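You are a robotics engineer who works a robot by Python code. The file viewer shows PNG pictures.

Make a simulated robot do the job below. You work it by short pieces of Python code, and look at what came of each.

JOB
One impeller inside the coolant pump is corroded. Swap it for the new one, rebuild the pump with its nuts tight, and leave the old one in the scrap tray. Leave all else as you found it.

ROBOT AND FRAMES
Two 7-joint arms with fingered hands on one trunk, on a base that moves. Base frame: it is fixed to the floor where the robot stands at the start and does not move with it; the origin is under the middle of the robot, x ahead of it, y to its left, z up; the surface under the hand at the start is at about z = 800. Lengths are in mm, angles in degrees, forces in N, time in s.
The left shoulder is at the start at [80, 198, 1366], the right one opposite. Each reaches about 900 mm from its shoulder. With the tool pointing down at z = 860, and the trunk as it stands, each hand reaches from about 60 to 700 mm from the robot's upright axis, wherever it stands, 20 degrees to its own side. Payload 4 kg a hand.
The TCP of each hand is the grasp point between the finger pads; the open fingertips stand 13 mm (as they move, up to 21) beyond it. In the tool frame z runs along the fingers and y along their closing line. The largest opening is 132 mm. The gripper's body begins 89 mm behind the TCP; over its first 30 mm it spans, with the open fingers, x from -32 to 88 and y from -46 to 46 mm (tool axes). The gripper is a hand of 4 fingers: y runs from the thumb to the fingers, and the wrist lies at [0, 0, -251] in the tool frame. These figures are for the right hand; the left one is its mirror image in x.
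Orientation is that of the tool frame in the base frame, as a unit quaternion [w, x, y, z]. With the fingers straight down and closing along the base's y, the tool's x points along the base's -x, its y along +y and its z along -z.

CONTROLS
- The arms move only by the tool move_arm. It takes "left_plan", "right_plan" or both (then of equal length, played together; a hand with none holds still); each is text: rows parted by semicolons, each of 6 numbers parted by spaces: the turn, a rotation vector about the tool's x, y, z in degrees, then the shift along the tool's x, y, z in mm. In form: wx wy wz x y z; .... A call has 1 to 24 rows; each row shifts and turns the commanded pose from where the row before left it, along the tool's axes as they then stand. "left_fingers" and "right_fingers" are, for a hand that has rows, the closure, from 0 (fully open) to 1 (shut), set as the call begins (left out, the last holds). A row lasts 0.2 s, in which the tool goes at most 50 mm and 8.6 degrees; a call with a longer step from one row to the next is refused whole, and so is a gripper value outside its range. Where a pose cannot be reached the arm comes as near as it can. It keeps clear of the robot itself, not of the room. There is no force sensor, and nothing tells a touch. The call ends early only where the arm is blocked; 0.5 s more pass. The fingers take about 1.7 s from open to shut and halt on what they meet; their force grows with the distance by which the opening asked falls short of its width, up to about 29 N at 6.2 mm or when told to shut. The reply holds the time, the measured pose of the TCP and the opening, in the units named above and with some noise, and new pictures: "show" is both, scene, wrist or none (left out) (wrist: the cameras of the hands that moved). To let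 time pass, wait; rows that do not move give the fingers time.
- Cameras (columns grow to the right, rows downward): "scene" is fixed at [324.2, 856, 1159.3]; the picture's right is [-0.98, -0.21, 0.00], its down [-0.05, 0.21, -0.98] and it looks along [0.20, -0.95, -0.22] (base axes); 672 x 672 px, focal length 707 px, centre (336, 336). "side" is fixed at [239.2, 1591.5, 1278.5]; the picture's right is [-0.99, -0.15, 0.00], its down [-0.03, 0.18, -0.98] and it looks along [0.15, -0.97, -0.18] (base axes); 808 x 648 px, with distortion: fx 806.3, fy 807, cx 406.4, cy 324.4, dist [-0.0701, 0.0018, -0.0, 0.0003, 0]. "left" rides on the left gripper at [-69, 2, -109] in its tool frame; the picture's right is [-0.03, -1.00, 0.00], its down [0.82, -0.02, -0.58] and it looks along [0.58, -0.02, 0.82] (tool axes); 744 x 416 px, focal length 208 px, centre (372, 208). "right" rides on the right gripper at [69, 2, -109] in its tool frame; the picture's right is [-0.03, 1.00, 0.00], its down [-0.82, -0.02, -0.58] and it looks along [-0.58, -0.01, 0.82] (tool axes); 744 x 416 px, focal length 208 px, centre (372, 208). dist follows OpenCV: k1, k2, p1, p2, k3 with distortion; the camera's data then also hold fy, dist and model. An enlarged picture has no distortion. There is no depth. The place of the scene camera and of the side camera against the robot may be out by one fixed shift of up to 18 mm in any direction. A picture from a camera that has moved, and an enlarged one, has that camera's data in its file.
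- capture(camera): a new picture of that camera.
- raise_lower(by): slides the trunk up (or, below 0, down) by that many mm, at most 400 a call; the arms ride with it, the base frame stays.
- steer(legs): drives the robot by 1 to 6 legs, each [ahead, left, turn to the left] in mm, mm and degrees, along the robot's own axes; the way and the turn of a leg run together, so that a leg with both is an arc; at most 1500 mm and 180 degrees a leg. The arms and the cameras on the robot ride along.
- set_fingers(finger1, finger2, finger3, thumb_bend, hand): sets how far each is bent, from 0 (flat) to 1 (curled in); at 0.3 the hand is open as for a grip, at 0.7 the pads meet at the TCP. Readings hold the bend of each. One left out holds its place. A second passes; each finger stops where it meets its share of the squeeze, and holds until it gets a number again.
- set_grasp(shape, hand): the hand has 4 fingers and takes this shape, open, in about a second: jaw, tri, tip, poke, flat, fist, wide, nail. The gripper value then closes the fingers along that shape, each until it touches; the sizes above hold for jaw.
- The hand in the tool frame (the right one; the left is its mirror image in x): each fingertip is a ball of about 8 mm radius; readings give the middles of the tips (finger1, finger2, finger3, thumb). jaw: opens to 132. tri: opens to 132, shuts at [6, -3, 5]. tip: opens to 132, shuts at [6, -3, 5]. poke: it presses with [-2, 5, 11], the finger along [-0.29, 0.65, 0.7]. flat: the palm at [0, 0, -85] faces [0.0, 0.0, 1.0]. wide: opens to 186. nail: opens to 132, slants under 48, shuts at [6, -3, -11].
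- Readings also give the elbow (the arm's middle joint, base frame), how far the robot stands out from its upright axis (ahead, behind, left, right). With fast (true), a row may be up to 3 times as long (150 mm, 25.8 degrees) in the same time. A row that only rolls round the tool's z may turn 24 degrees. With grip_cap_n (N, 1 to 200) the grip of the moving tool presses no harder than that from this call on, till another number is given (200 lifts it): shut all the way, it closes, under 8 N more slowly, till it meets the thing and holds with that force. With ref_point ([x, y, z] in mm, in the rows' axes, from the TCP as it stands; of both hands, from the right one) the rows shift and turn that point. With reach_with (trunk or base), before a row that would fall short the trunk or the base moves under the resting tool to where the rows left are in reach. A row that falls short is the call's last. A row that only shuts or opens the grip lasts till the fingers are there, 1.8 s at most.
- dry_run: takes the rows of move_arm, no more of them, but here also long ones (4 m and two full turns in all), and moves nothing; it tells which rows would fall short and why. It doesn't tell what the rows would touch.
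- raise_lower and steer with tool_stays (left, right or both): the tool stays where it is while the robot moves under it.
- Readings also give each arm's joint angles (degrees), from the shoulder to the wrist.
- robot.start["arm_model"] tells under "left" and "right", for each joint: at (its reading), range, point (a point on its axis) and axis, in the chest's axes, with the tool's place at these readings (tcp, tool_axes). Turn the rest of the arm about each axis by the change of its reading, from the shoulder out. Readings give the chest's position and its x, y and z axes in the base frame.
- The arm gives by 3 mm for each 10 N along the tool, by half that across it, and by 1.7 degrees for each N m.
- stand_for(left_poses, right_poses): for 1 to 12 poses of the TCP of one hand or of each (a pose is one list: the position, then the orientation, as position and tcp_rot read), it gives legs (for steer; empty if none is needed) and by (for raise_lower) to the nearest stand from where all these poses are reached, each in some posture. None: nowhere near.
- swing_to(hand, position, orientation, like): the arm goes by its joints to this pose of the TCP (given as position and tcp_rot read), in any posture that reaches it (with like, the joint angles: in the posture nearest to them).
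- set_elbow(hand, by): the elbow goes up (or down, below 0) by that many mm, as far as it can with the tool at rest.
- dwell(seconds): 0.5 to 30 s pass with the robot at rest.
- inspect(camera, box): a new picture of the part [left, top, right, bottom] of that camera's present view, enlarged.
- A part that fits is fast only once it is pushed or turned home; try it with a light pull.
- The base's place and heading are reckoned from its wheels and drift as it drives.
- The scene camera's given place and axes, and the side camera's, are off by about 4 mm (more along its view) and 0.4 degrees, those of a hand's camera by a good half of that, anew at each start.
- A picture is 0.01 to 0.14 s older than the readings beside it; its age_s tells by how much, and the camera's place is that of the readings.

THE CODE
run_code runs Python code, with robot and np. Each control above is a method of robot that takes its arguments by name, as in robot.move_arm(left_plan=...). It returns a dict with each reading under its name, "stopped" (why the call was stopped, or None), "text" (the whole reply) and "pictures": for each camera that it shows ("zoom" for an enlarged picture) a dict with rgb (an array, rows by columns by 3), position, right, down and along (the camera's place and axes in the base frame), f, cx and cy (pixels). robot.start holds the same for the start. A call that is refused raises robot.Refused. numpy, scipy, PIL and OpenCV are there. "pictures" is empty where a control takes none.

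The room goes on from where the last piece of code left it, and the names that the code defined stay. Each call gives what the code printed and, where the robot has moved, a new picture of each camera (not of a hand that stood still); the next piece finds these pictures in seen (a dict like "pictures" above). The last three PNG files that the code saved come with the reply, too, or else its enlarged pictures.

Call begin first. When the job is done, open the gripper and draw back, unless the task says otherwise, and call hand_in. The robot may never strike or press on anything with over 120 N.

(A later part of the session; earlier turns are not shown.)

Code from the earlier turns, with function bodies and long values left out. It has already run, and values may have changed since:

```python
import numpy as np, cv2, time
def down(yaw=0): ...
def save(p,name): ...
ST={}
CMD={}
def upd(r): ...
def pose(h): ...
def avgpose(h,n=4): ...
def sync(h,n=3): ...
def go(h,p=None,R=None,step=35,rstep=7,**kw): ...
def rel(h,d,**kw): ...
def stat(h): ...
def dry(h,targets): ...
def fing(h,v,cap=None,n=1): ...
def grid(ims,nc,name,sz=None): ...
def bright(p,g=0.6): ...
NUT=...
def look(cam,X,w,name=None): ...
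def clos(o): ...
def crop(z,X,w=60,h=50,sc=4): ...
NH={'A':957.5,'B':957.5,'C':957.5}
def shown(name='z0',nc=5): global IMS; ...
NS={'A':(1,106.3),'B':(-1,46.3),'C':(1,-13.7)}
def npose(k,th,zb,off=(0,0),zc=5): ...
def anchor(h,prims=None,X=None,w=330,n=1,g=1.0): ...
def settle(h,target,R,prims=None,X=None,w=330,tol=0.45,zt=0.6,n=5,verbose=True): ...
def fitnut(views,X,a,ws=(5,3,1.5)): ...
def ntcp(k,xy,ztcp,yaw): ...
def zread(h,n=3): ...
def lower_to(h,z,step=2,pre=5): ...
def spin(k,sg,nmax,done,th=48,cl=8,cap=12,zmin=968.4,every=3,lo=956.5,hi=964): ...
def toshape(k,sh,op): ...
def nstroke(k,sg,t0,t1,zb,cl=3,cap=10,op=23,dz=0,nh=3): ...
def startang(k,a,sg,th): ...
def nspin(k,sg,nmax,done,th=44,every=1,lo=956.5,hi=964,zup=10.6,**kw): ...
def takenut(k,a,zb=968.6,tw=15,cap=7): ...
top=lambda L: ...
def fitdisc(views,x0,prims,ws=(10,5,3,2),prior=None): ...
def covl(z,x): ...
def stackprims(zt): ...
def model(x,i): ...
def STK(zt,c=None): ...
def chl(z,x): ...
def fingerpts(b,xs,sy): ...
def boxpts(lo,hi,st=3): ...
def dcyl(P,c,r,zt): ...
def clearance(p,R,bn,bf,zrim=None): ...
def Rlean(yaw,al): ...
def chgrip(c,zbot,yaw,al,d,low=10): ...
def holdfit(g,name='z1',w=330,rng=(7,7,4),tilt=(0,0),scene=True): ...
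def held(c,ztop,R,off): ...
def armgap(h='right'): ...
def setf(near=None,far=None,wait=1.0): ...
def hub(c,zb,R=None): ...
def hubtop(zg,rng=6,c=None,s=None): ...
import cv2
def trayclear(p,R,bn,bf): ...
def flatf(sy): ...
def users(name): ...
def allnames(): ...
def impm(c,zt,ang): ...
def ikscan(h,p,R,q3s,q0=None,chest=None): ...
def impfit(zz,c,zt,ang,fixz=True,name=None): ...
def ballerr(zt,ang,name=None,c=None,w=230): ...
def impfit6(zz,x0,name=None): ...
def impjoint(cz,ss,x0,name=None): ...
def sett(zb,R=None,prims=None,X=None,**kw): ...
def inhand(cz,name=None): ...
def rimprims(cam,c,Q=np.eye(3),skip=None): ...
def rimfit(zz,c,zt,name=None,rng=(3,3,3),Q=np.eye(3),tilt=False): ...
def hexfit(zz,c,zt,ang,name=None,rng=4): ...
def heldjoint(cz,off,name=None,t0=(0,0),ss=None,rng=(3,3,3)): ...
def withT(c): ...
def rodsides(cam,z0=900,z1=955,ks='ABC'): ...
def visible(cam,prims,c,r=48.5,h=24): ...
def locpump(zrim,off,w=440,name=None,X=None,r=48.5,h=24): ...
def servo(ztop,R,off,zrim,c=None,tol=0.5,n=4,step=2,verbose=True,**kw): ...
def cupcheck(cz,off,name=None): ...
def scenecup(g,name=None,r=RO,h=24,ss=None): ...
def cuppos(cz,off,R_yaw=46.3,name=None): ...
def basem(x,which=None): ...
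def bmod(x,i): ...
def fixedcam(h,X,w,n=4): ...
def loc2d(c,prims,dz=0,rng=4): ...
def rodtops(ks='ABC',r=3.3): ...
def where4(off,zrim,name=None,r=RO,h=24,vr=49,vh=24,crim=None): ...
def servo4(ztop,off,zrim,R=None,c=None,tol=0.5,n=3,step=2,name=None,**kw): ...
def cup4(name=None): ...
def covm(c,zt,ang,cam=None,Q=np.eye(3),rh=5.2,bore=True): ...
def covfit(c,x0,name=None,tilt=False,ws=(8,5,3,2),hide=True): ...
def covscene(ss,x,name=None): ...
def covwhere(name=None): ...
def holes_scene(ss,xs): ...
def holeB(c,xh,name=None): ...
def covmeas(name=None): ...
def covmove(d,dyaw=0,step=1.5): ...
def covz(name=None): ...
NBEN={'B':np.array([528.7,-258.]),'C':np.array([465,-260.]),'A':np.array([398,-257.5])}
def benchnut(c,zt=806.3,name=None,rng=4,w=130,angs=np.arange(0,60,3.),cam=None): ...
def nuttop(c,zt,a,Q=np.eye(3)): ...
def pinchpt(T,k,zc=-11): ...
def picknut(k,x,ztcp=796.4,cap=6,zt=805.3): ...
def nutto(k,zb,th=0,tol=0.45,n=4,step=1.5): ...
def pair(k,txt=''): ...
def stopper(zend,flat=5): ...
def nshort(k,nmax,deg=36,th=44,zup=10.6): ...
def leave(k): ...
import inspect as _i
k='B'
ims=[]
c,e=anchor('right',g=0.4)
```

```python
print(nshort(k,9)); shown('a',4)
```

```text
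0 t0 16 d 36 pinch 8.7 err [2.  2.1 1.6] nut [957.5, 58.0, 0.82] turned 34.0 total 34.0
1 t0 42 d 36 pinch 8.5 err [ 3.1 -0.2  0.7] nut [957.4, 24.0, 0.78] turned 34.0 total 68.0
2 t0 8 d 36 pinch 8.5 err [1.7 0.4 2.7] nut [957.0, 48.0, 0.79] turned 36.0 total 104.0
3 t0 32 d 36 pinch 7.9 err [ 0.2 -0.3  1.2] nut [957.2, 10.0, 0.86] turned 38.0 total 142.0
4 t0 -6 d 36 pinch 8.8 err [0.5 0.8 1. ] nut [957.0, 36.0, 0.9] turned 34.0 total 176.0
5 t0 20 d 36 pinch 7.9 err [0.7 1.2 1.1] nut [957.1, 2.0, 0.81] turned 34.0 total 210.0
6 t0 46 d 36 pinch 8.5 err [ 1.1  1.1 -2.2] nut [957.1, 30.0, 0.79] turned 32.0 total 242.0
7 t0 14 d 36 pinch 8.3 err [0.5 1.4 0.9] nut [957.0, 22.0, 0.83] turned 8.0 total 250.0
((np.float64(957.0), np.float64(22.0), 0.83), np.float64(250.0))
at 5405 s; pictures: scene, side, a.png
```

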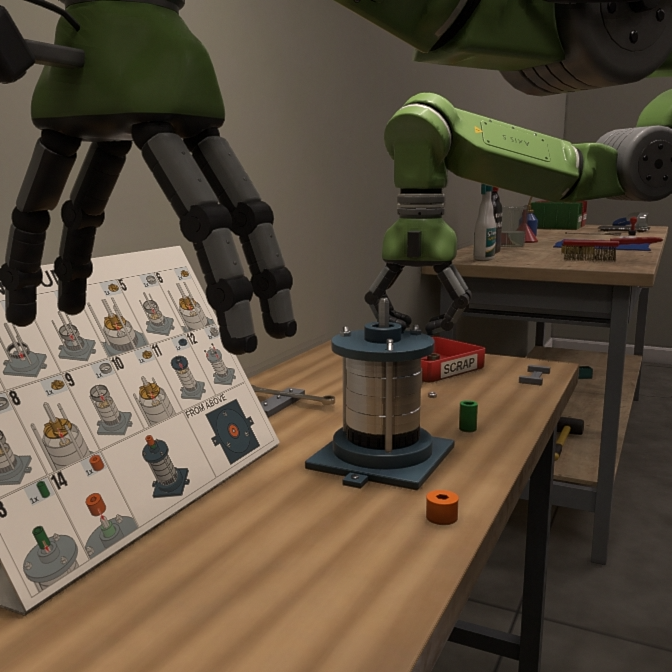

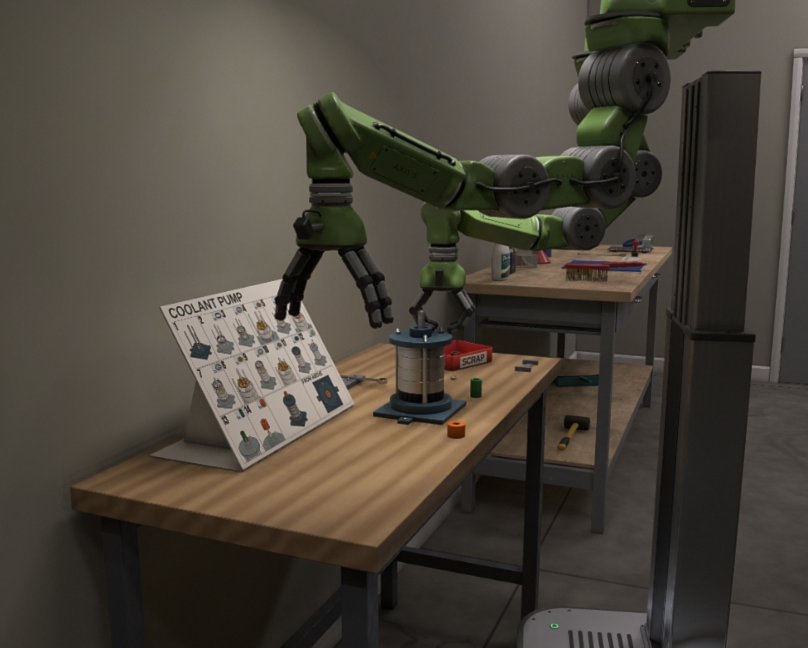

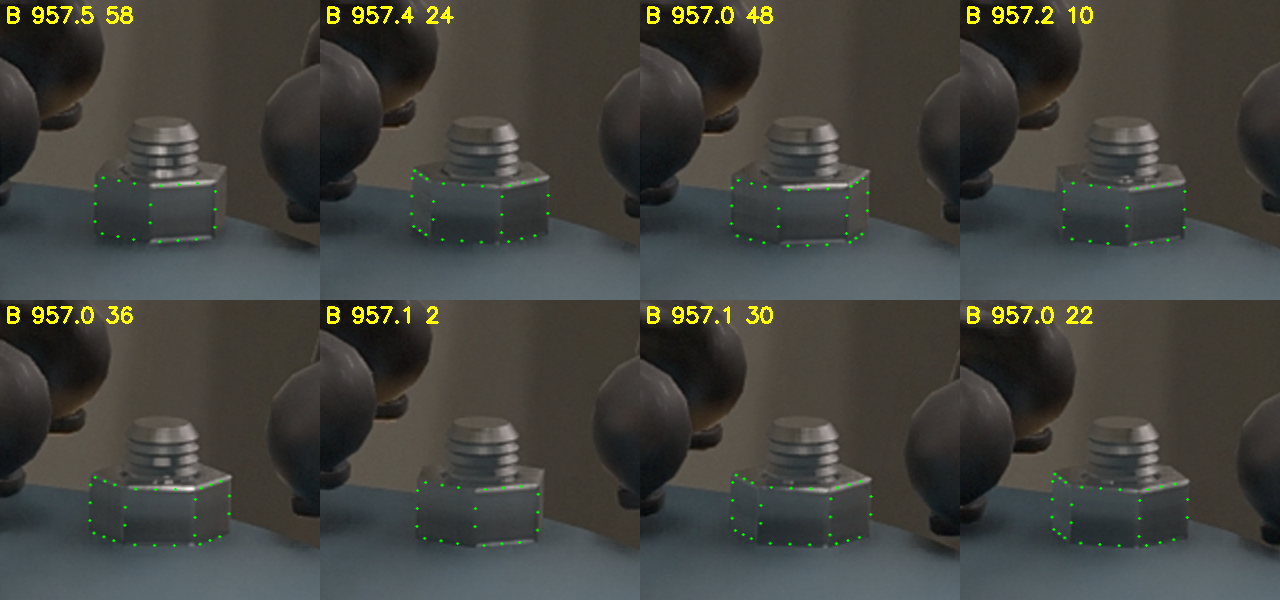

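```python
leave('B'); k='A'
go('right',[410,-150,1020],down(20),step=22,rstep=6)
p,R=ntcp(k,NBEN[k],830,0)
go('right',np.r_[p[:2],940],R,step=22,rstep=6)
fing('right',clos(24),cap=5,n=1)
go('right',p,R,step=18); stat('right')
x_,cam=benchnut(NBEN[k],805.3,'b'); print(x_)
```

```text
right pos [ 415.2 -253.9  827.8] err [-0.8  3.6 -2.2] [ 0.  0. -0.] open 23.7 q [9.8, -17.6, 34.4, 73.4, 144.7, 109.6, 44.9] chest 1425.0 t 5416.7
[ 399.6 -258.4   30.7]
at 5418 s; pictures: scene, right, side, b.png
```

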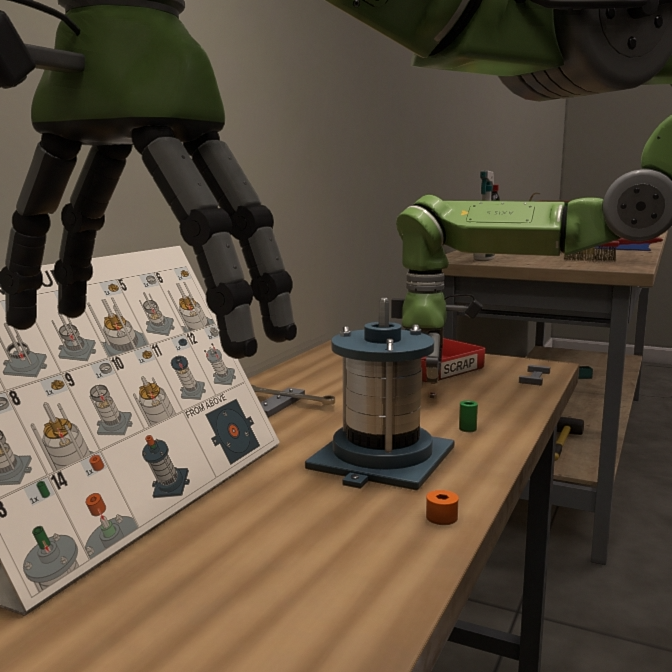

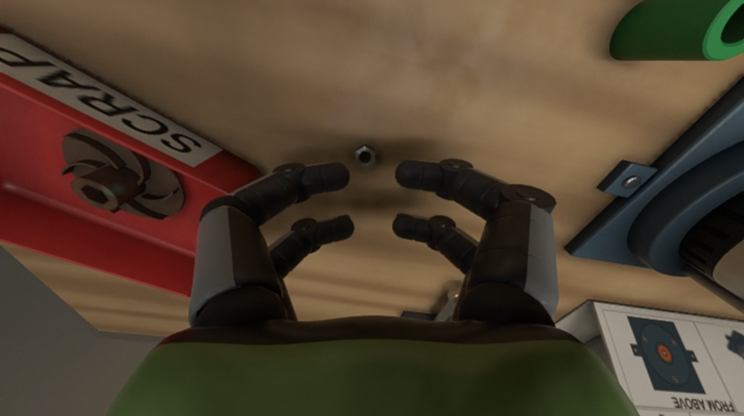

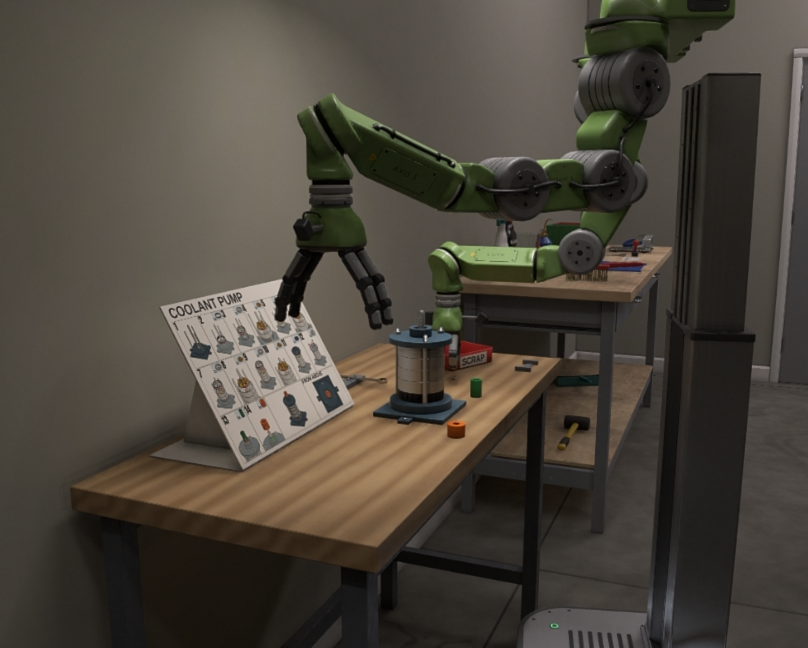

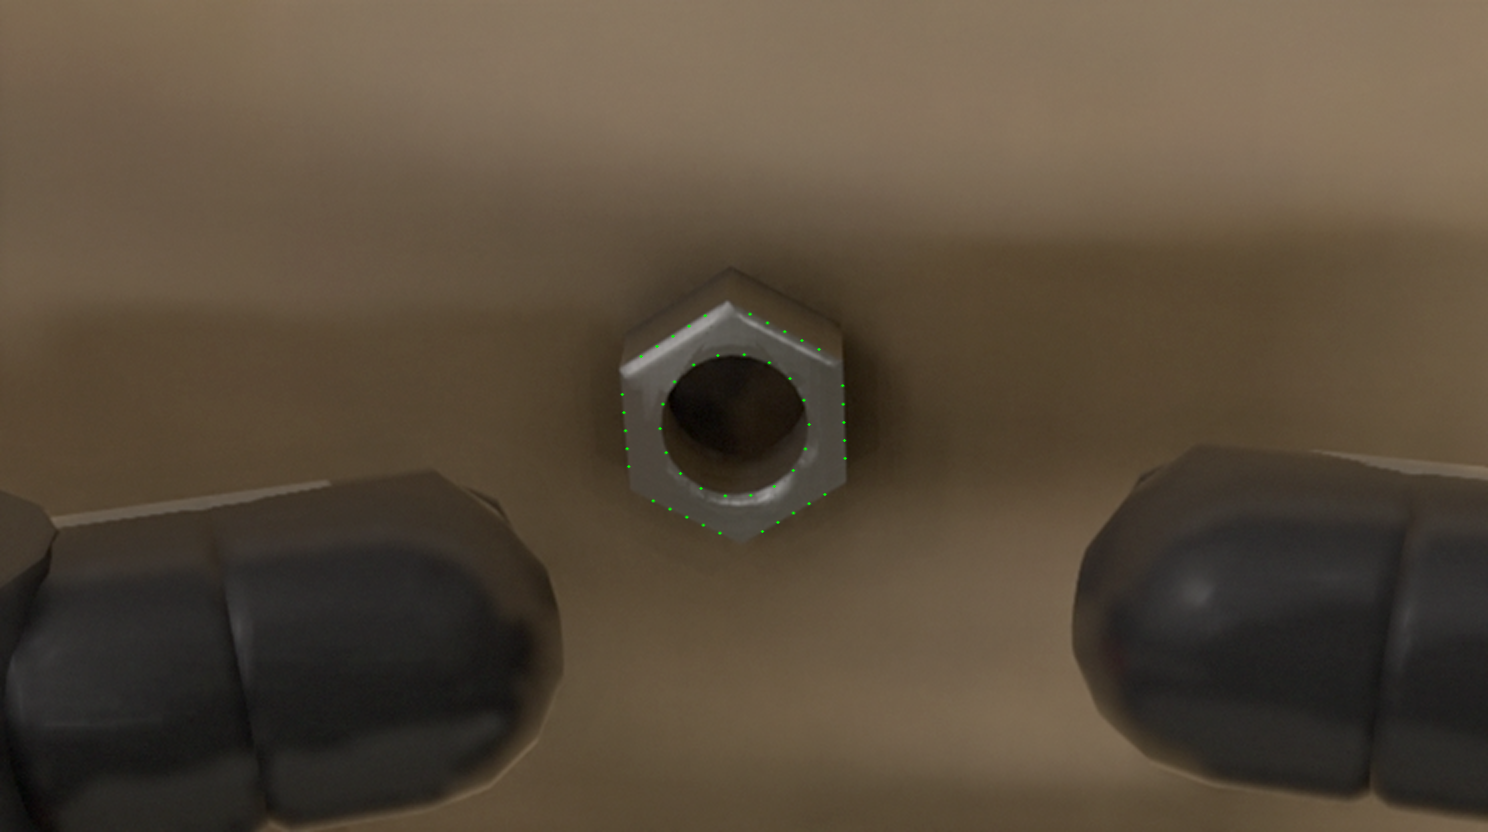

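```python
sync('right',3)
c_,yaw_=picknut('A',x_,ztcp=797.8,cap=8)
print(c_,yaw_); stat('right')
```

```text
nut [ 399.6 -258.5   90. ] e [ 1.1 -1.5] z 799.9
  nut [ 399.4 -258.6   90.6] e [ 0.  -0.5] z 800.8333333333334
  z [ 417.3 -258.   797. ]
[[17.9, 11.1, -10.7], [-17.9, 6.1, -11.5], [-18.8, -6.1, -11.5], [17.8, -12.1, -10.9]]
[[17.9, 11.1, -10.7], [-17.9, 6.1, -11.5], [-18.8, -6.1, -11.5], [18.0, -12.0, -11.8]]
[ 399.4 -258.6] 0.6613183242314875
right pos [ 418.1 -260.   813.8] err [ 1.4 -3.2 -0.2] [-0.   0.2 -0.2] open 3.4 q [10.5, -15.1, 31.9, 70.8, 146.3, 106.3, 45.3] chest 1425.0 t 5431.1
at 5431 s; pictures: scene, right, side, a.png
```

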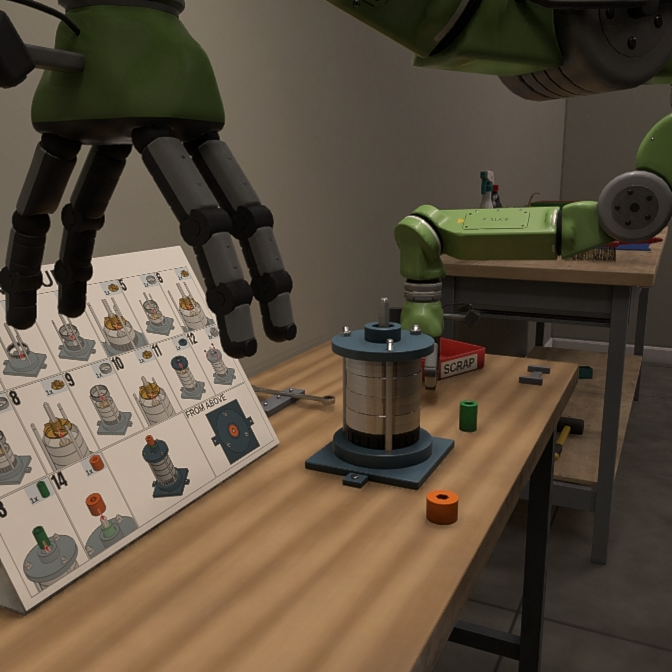

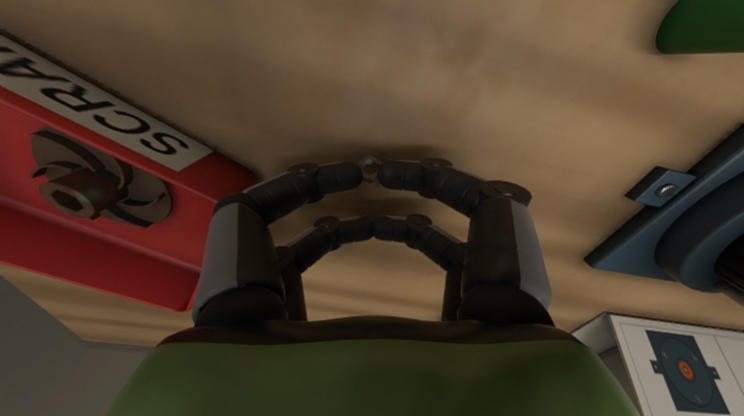

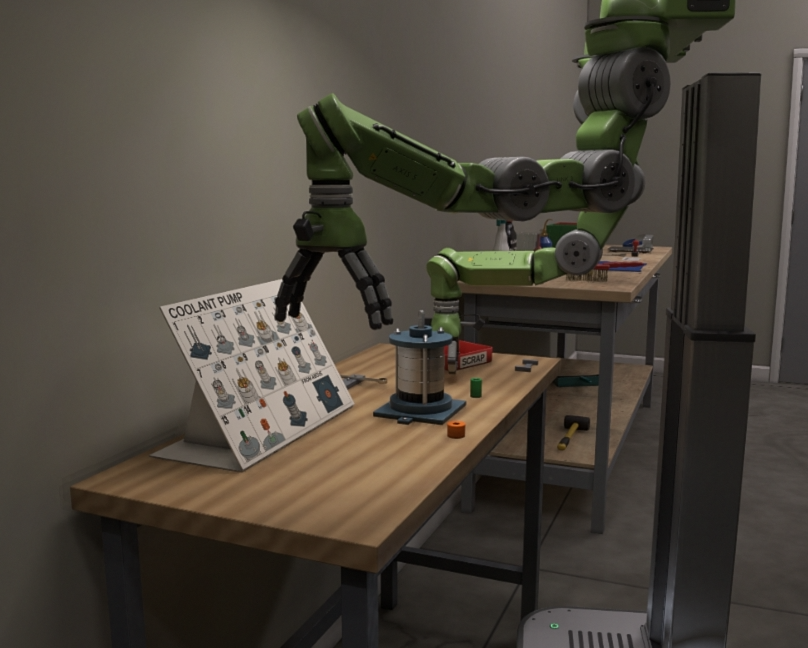

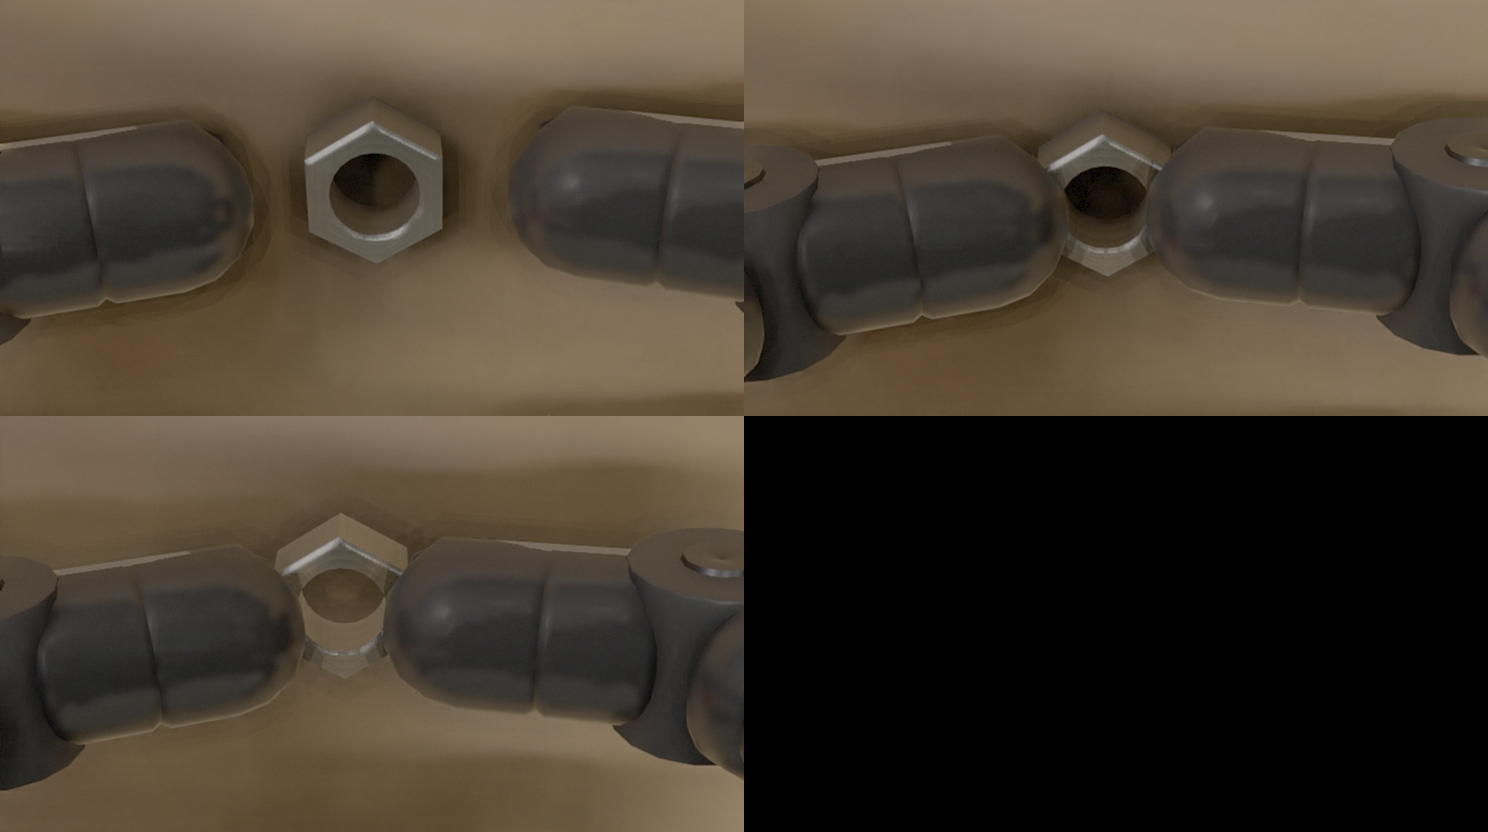

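```python
sync('right',3)
p,R=CMD['right']
go('right',np.r_[p[:2],860],R,step=8)
go('right',[410,-200,1030],down(20),step=22,rstep=6)
go('right',[400,-50,1035],down(70),step=22,rstep=6)
go('right',*npose('A',0,1040,zc=-11),step=22,rstep=6); sync('right',3)
go('right',*npose('A',0,987,zc=-11),step=8)
stat('right'); print(ST['right_fingertips'])
c=settle('right',*npose('A',0,987,zc=-11),n=3)
cam=fixedcam('right',[*NUT[k],978],130,3); T=cam['T']; print(T[0])
for zt in (T[0][2]+6.0,T[0][2]+7.0,T[0][2]+8):
    x,_=benchnut(pinchpt(T,k)[:2],zt,'a' if abs(zt-T[0][2]-7)<.01 else None,cam=cam,angs=NS[k][1]+90+np.arange(-9,10,3.))
    print(zt,x,np.round(T[1].T@(np.array([*x[:2],zt-6.5])-T[0]),2))
s=look('scene',[*NUT[k],972],120)
sc=crop(s,[*NUT[k],972],60,60,8); cv2.imwrite('b.png',sc[:,:,::-1])
```

```text
right pos [422.1  80.3 973.8] err [ 0.2 -1.5 -2.2] [ 0.1 -0.1 -0. ] open 0.0 q [-39.1, -8.2, 60.7, 50.2, 134.1, 128.4, -23.2] chest 1433.3 t 5444.2
[[18.1, 1.4, -18.4], [-17.9, 6.8, -11.1], [-17.7, -6.4, -10.6], [18.2, -12.4, -7.9]]
  e [ 0.  -2.2 -3.3]  e [-1.1  0.7 -1. ]  e [-0.1 -0.6 -0.8]  e [ 1.6  0.6 -0.1]
[421.9  83.  975.3]
981.3000000000001 [426.4  69.1 186.9] [14.6 -0.4  0.5]
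982.3000000000001 [426.5  68.3 186.9] [15.4 -0.3 -0.5]
983.3000000000001 [426.6  67.9 189.1] [15.9 -0.3 -1.5]
at 5448 s; pictures: scene, right, side, a.png, b.png
```

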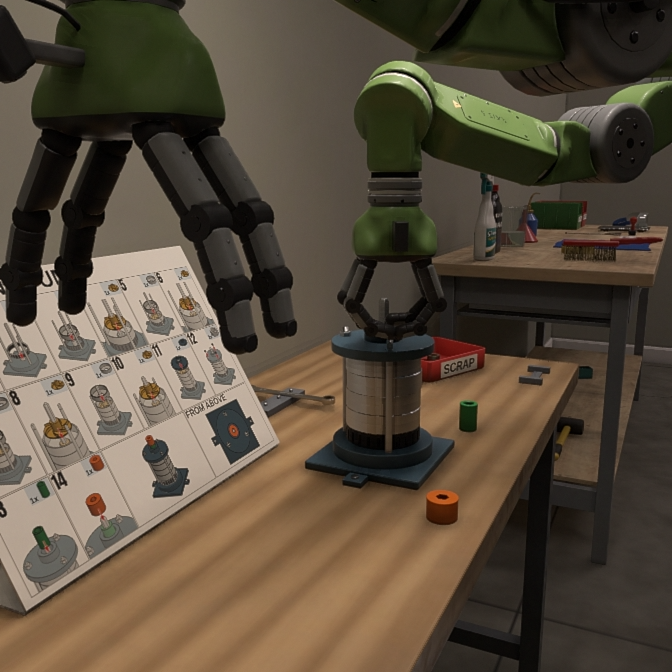

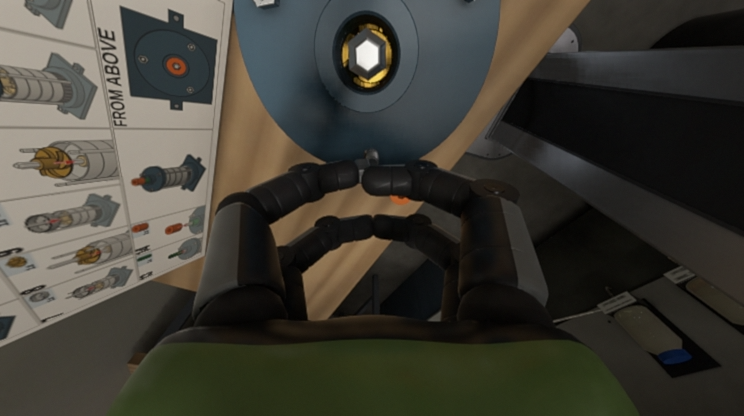

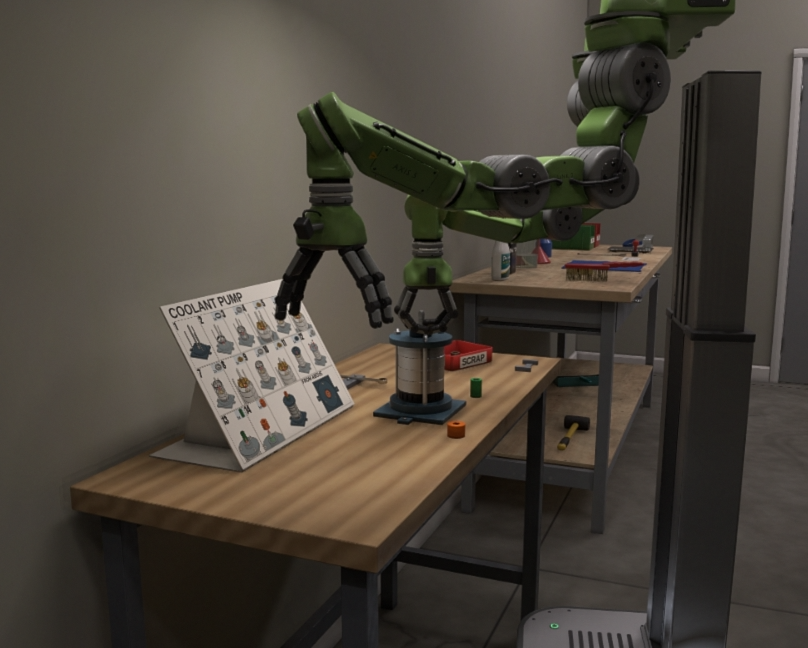

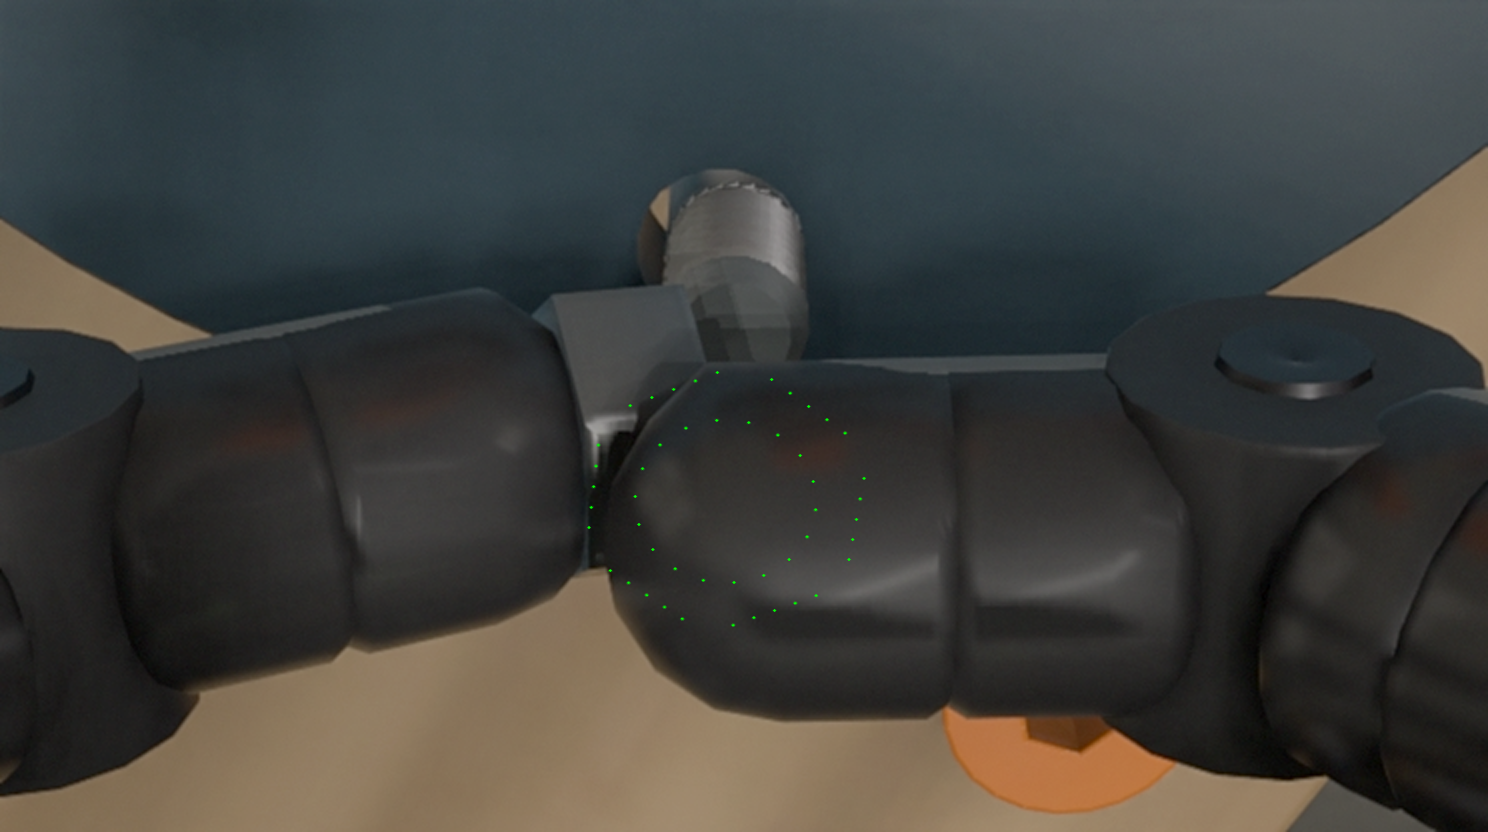

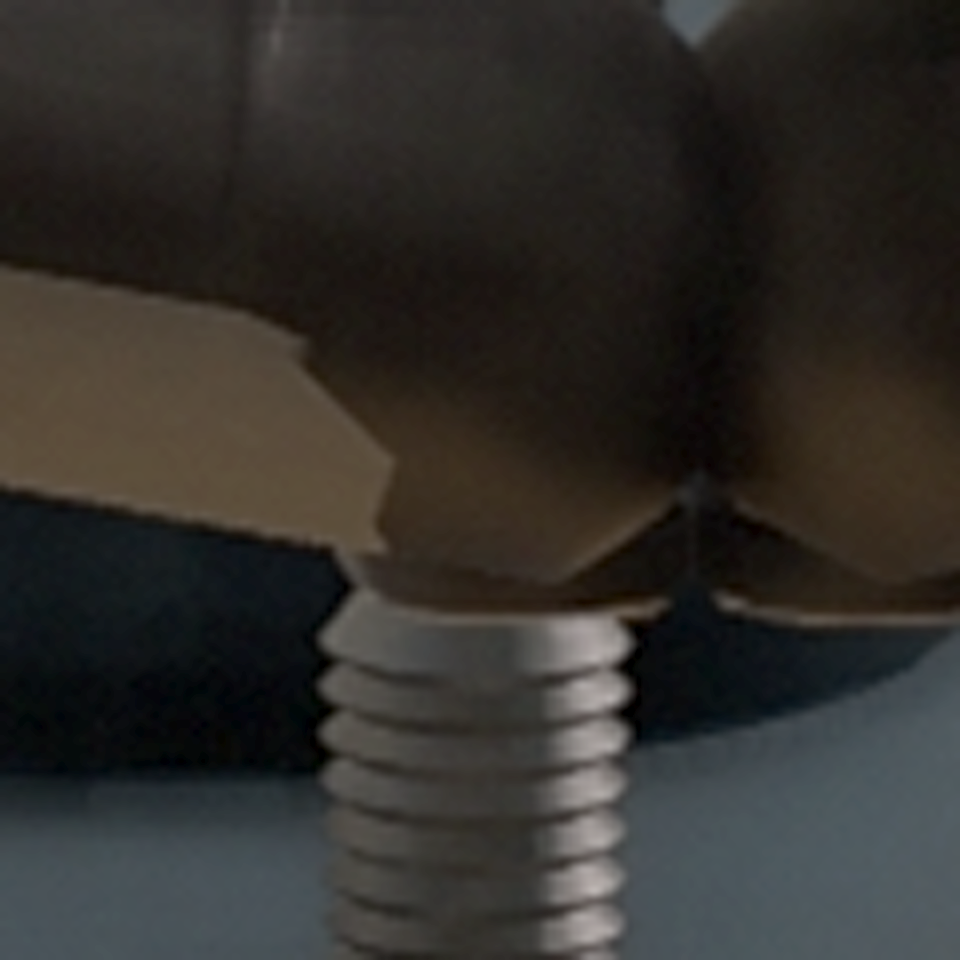

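```python
sync('right',3); p,R=CMD['right']
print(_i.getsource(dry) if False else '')
go('right',p+[0,8,6],R,step=3)
go('right',[440,195,981],R,step=7); print(ST['right_fingertips'])
go('right',[450,205,900],R,step=8); print(ST['right_fingertips'])
go('right',[450,205,825],R,step=7); print(ST['right_fingertips']); stat('right')
T=avgpose('right',2) if False else pose('right')
X=pinchpt(T,'A'); print(X)
save(bright(look('right',X,130)),'a'); save(bright(look('scene',X,112)),'b')
```

```text
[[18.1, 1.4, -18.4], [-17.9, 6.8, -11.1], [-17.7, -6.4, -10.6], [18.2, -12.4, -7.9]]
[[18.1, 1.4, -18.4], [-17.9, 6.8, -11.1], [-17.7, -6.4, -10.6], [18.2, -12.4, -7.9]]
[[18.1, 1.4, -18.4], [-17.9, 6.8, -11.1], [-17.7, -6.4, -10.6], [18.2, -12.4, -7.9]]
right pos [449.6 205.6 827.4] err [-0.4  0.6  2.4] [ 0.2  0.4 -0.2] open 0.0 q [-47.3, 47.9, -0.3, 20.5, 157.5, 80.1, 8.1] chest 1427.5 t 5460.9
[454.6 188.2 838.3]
at 5461 s; pictures: scene, right, side, a.png, b.png
```

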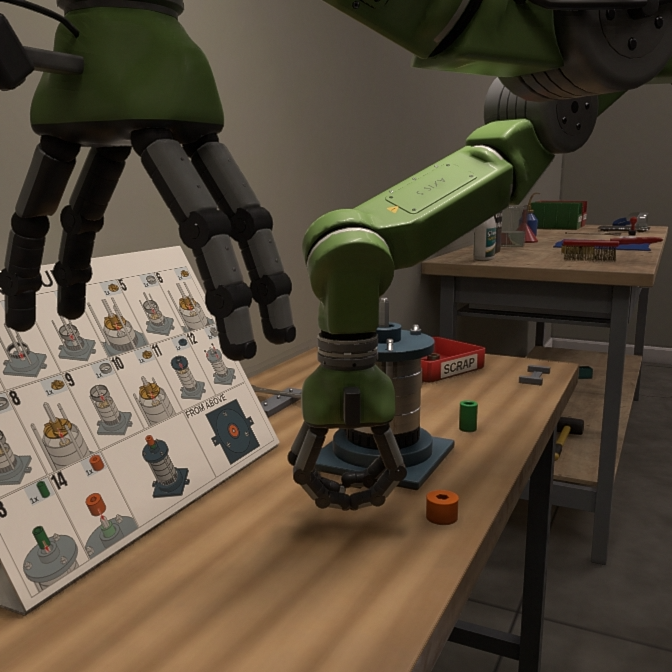

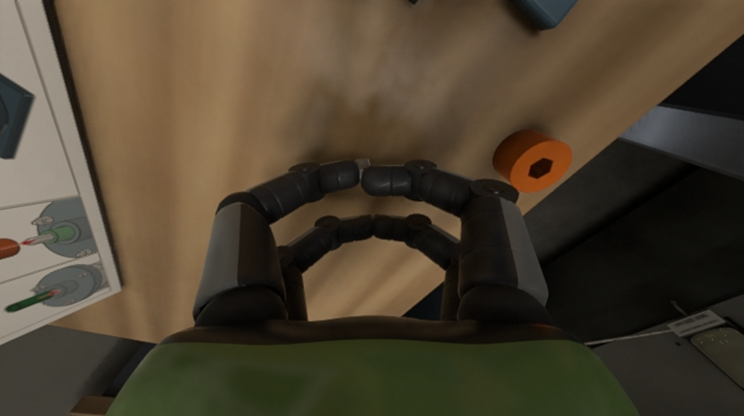

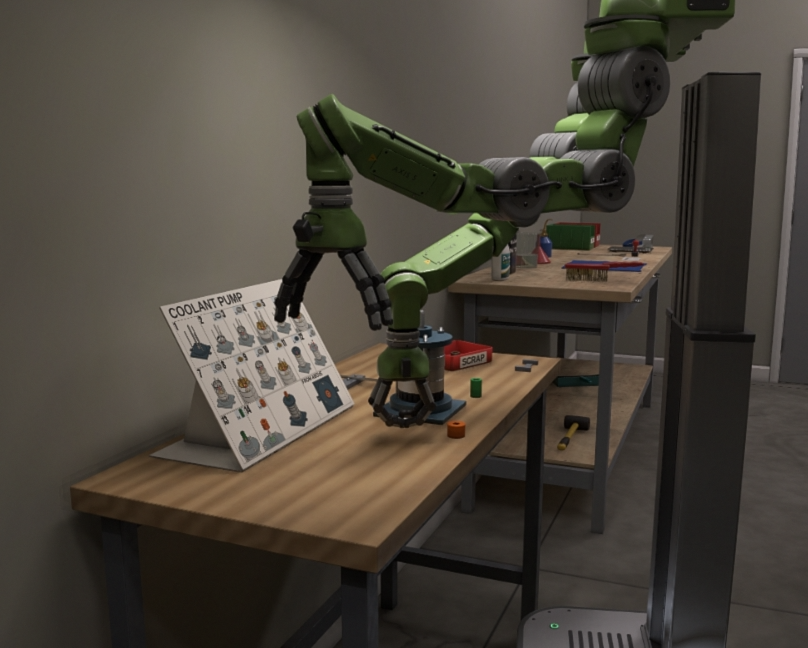

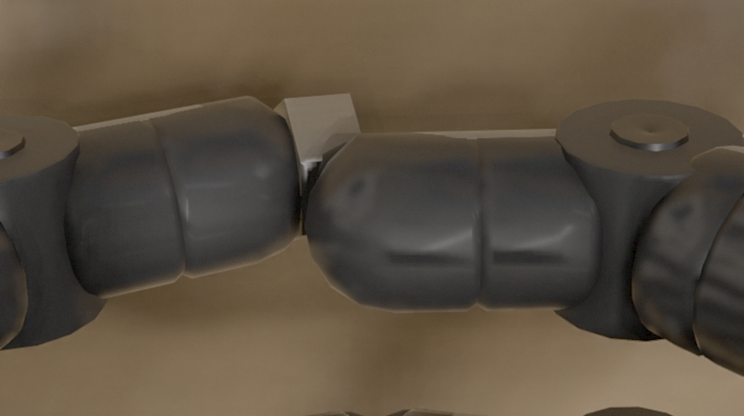

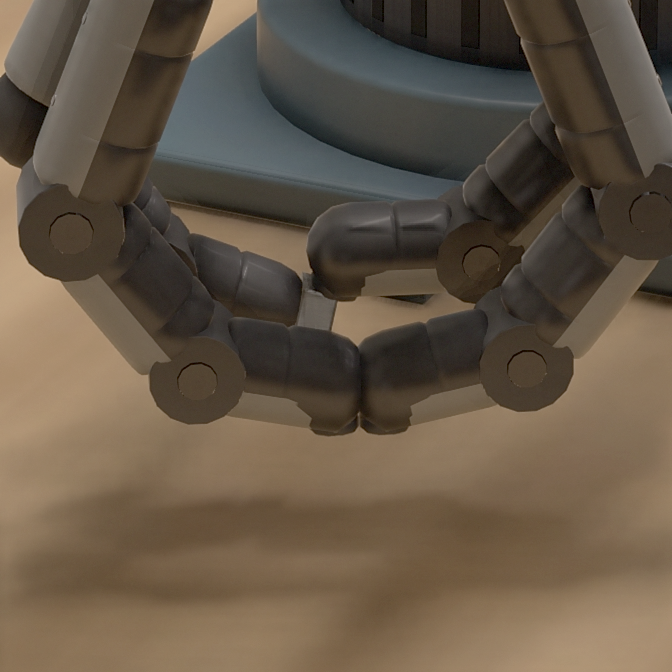

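```python
r=robot.raise_lower(by=-16); upd(r) if 'upd' in globals() else None
sync('right',3); sync('left',1); stat('right'); print(ST['right_fingertips'])
p,R=CMD['right']
go('right',[p[0],p[1],804],down(106.3),step=1.5); print(zread('right',3), ST['right_fingertips'])
X=pinchpt(pose('right'),'A')
save(bright(look('right',X,130)),'a'); save(bright(look('scene',X,112)),'b'); save(bright(look('side',X,135)),'c')
```

```text
right pos [448.9 204.  810.8] err [0. 0. 0.] [-0. -0.  0.] open 0.0 q [-47.3, 47.6, -0.3, 20.9, 157.4, 80.5, 8.0] chest 1411.0 t 5463.9
[[18.1, 1.4, -18.4], [-17.9, 6.8, -11.1], [-17.7, -6.4, -10.6], [18.2, -12.4, -7.9]]
[448.5 202.7 803.9] [[18.1, 1.4, -18.4], [-17.9, 6.8, -11.1], [-17.7, -6.4, -10.6], [18.2, -12.4, -7.9]]
at 5467 s; pictures: scene, right, left, side, a.png, b.png, c.png
```

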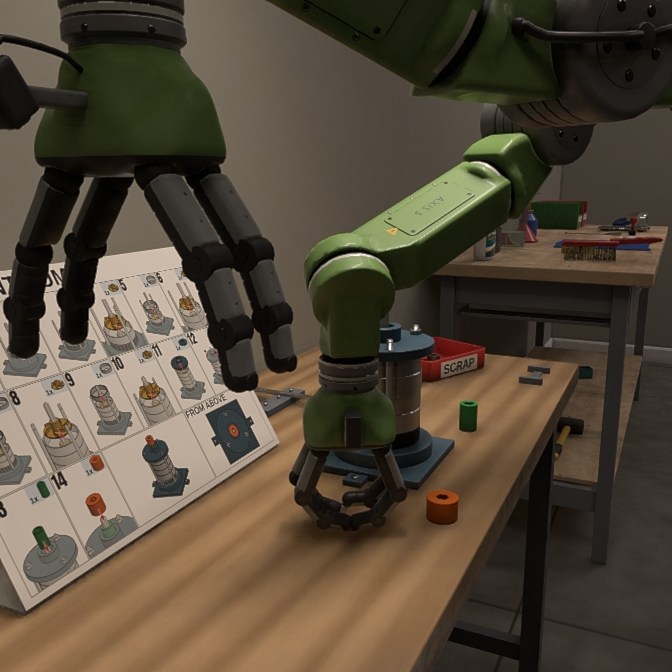

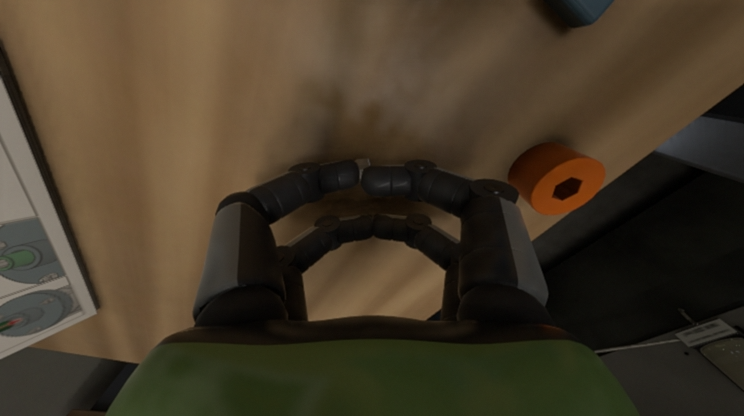

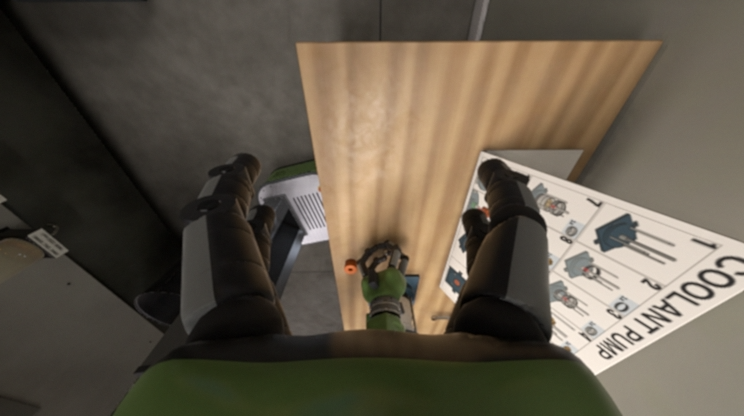

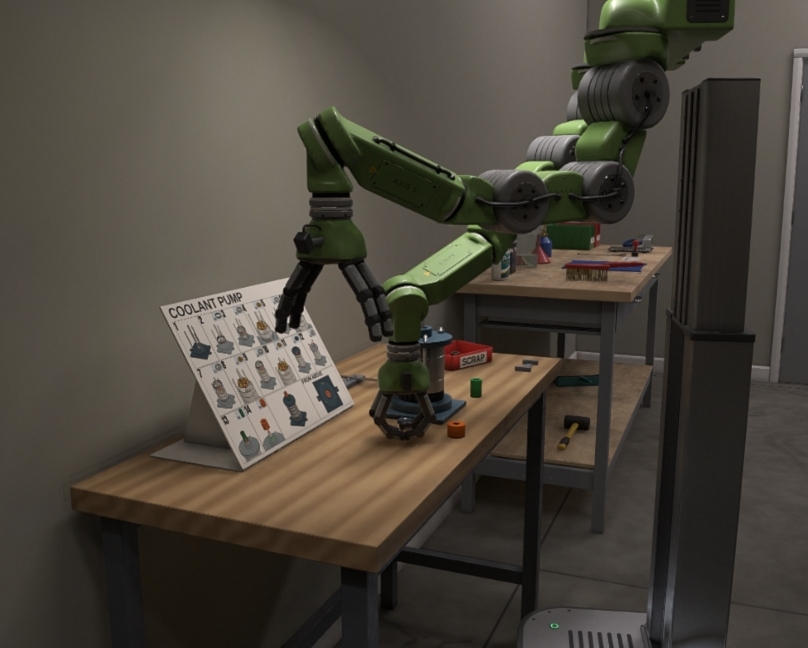

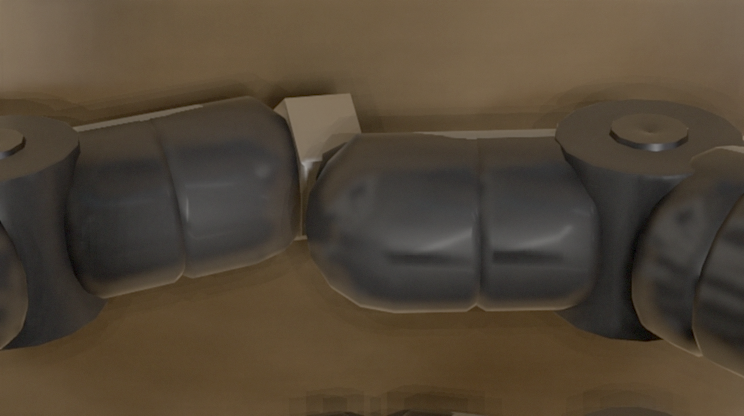

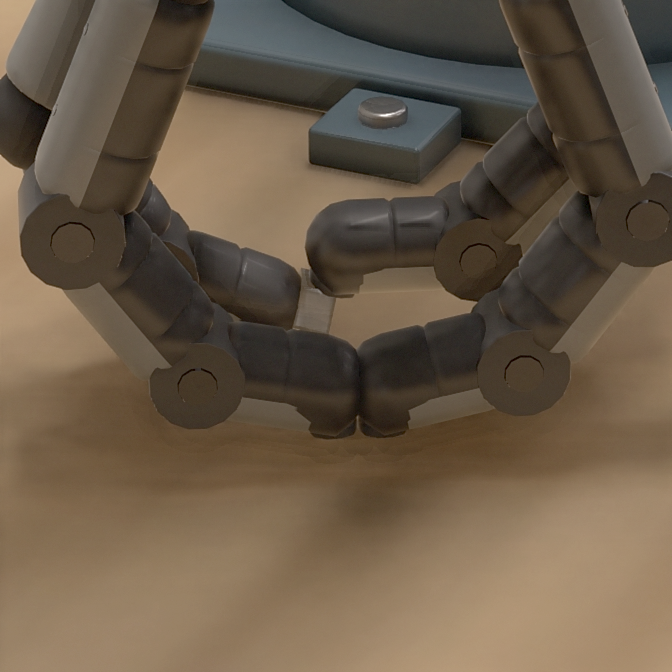

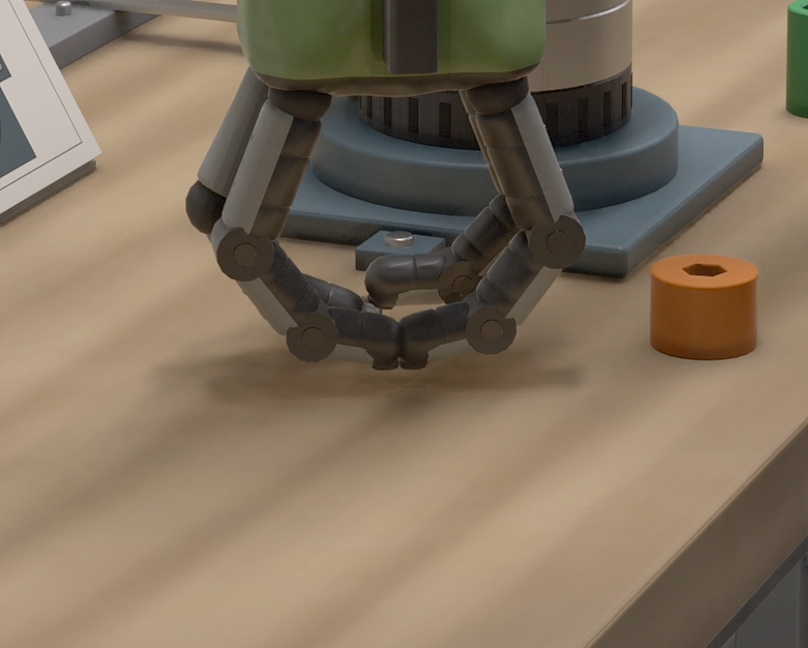

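```python
rel('right',[0,0,-3.0],step=1.0); print(zread('right',3), ST['right_fingertips'])
ims=[]
X=pinchpt(pose('right'),'A')
ims.append(bright(look('right',X,130)))
for o in (4,10,17,26):
    fing('right',clos(o),cap=5,n=2); print(o,ST['right_fingertips']); ims.append(bright(look('right',X,130)))
grid(ims,2,'a'); save(bright(look('scene',X,112)),'b')
```

```text
[450.  202.8 802.6] [[18.1, 1.4, -18.4], [-17.9, 6.8, -11.1], [-17.7, -6.4, -10.6], [18.2, -12.4, -7.9]]
4 [[18.3, 13.9, -8.8], [-17.6, 10.4, -10.7], [-18.1, -9.2, -11.1], [19.3, -8.9, -12.0]]
10 [[17.6, 12.6, -10.3], [-18.2, 13.1, -10.8], [-18.0, -13.3, -11.5], [19.3, -13.2, -11.5]]
17 [[18.1, 15.7, -10.7], [-17.7, 16.8, -10.6], [-17.8, -17.2, -11.1], [19.9, -16.3, -10.5]]
26 [[18.0, 21.3, -11.2], [-18.8, 21.0, -9.9], [-17.2, -21.0, -10.7], [19.4, -20.4, -11.3]]
at 5474 s; pictures: scene, right, side, a.png, b.png
```

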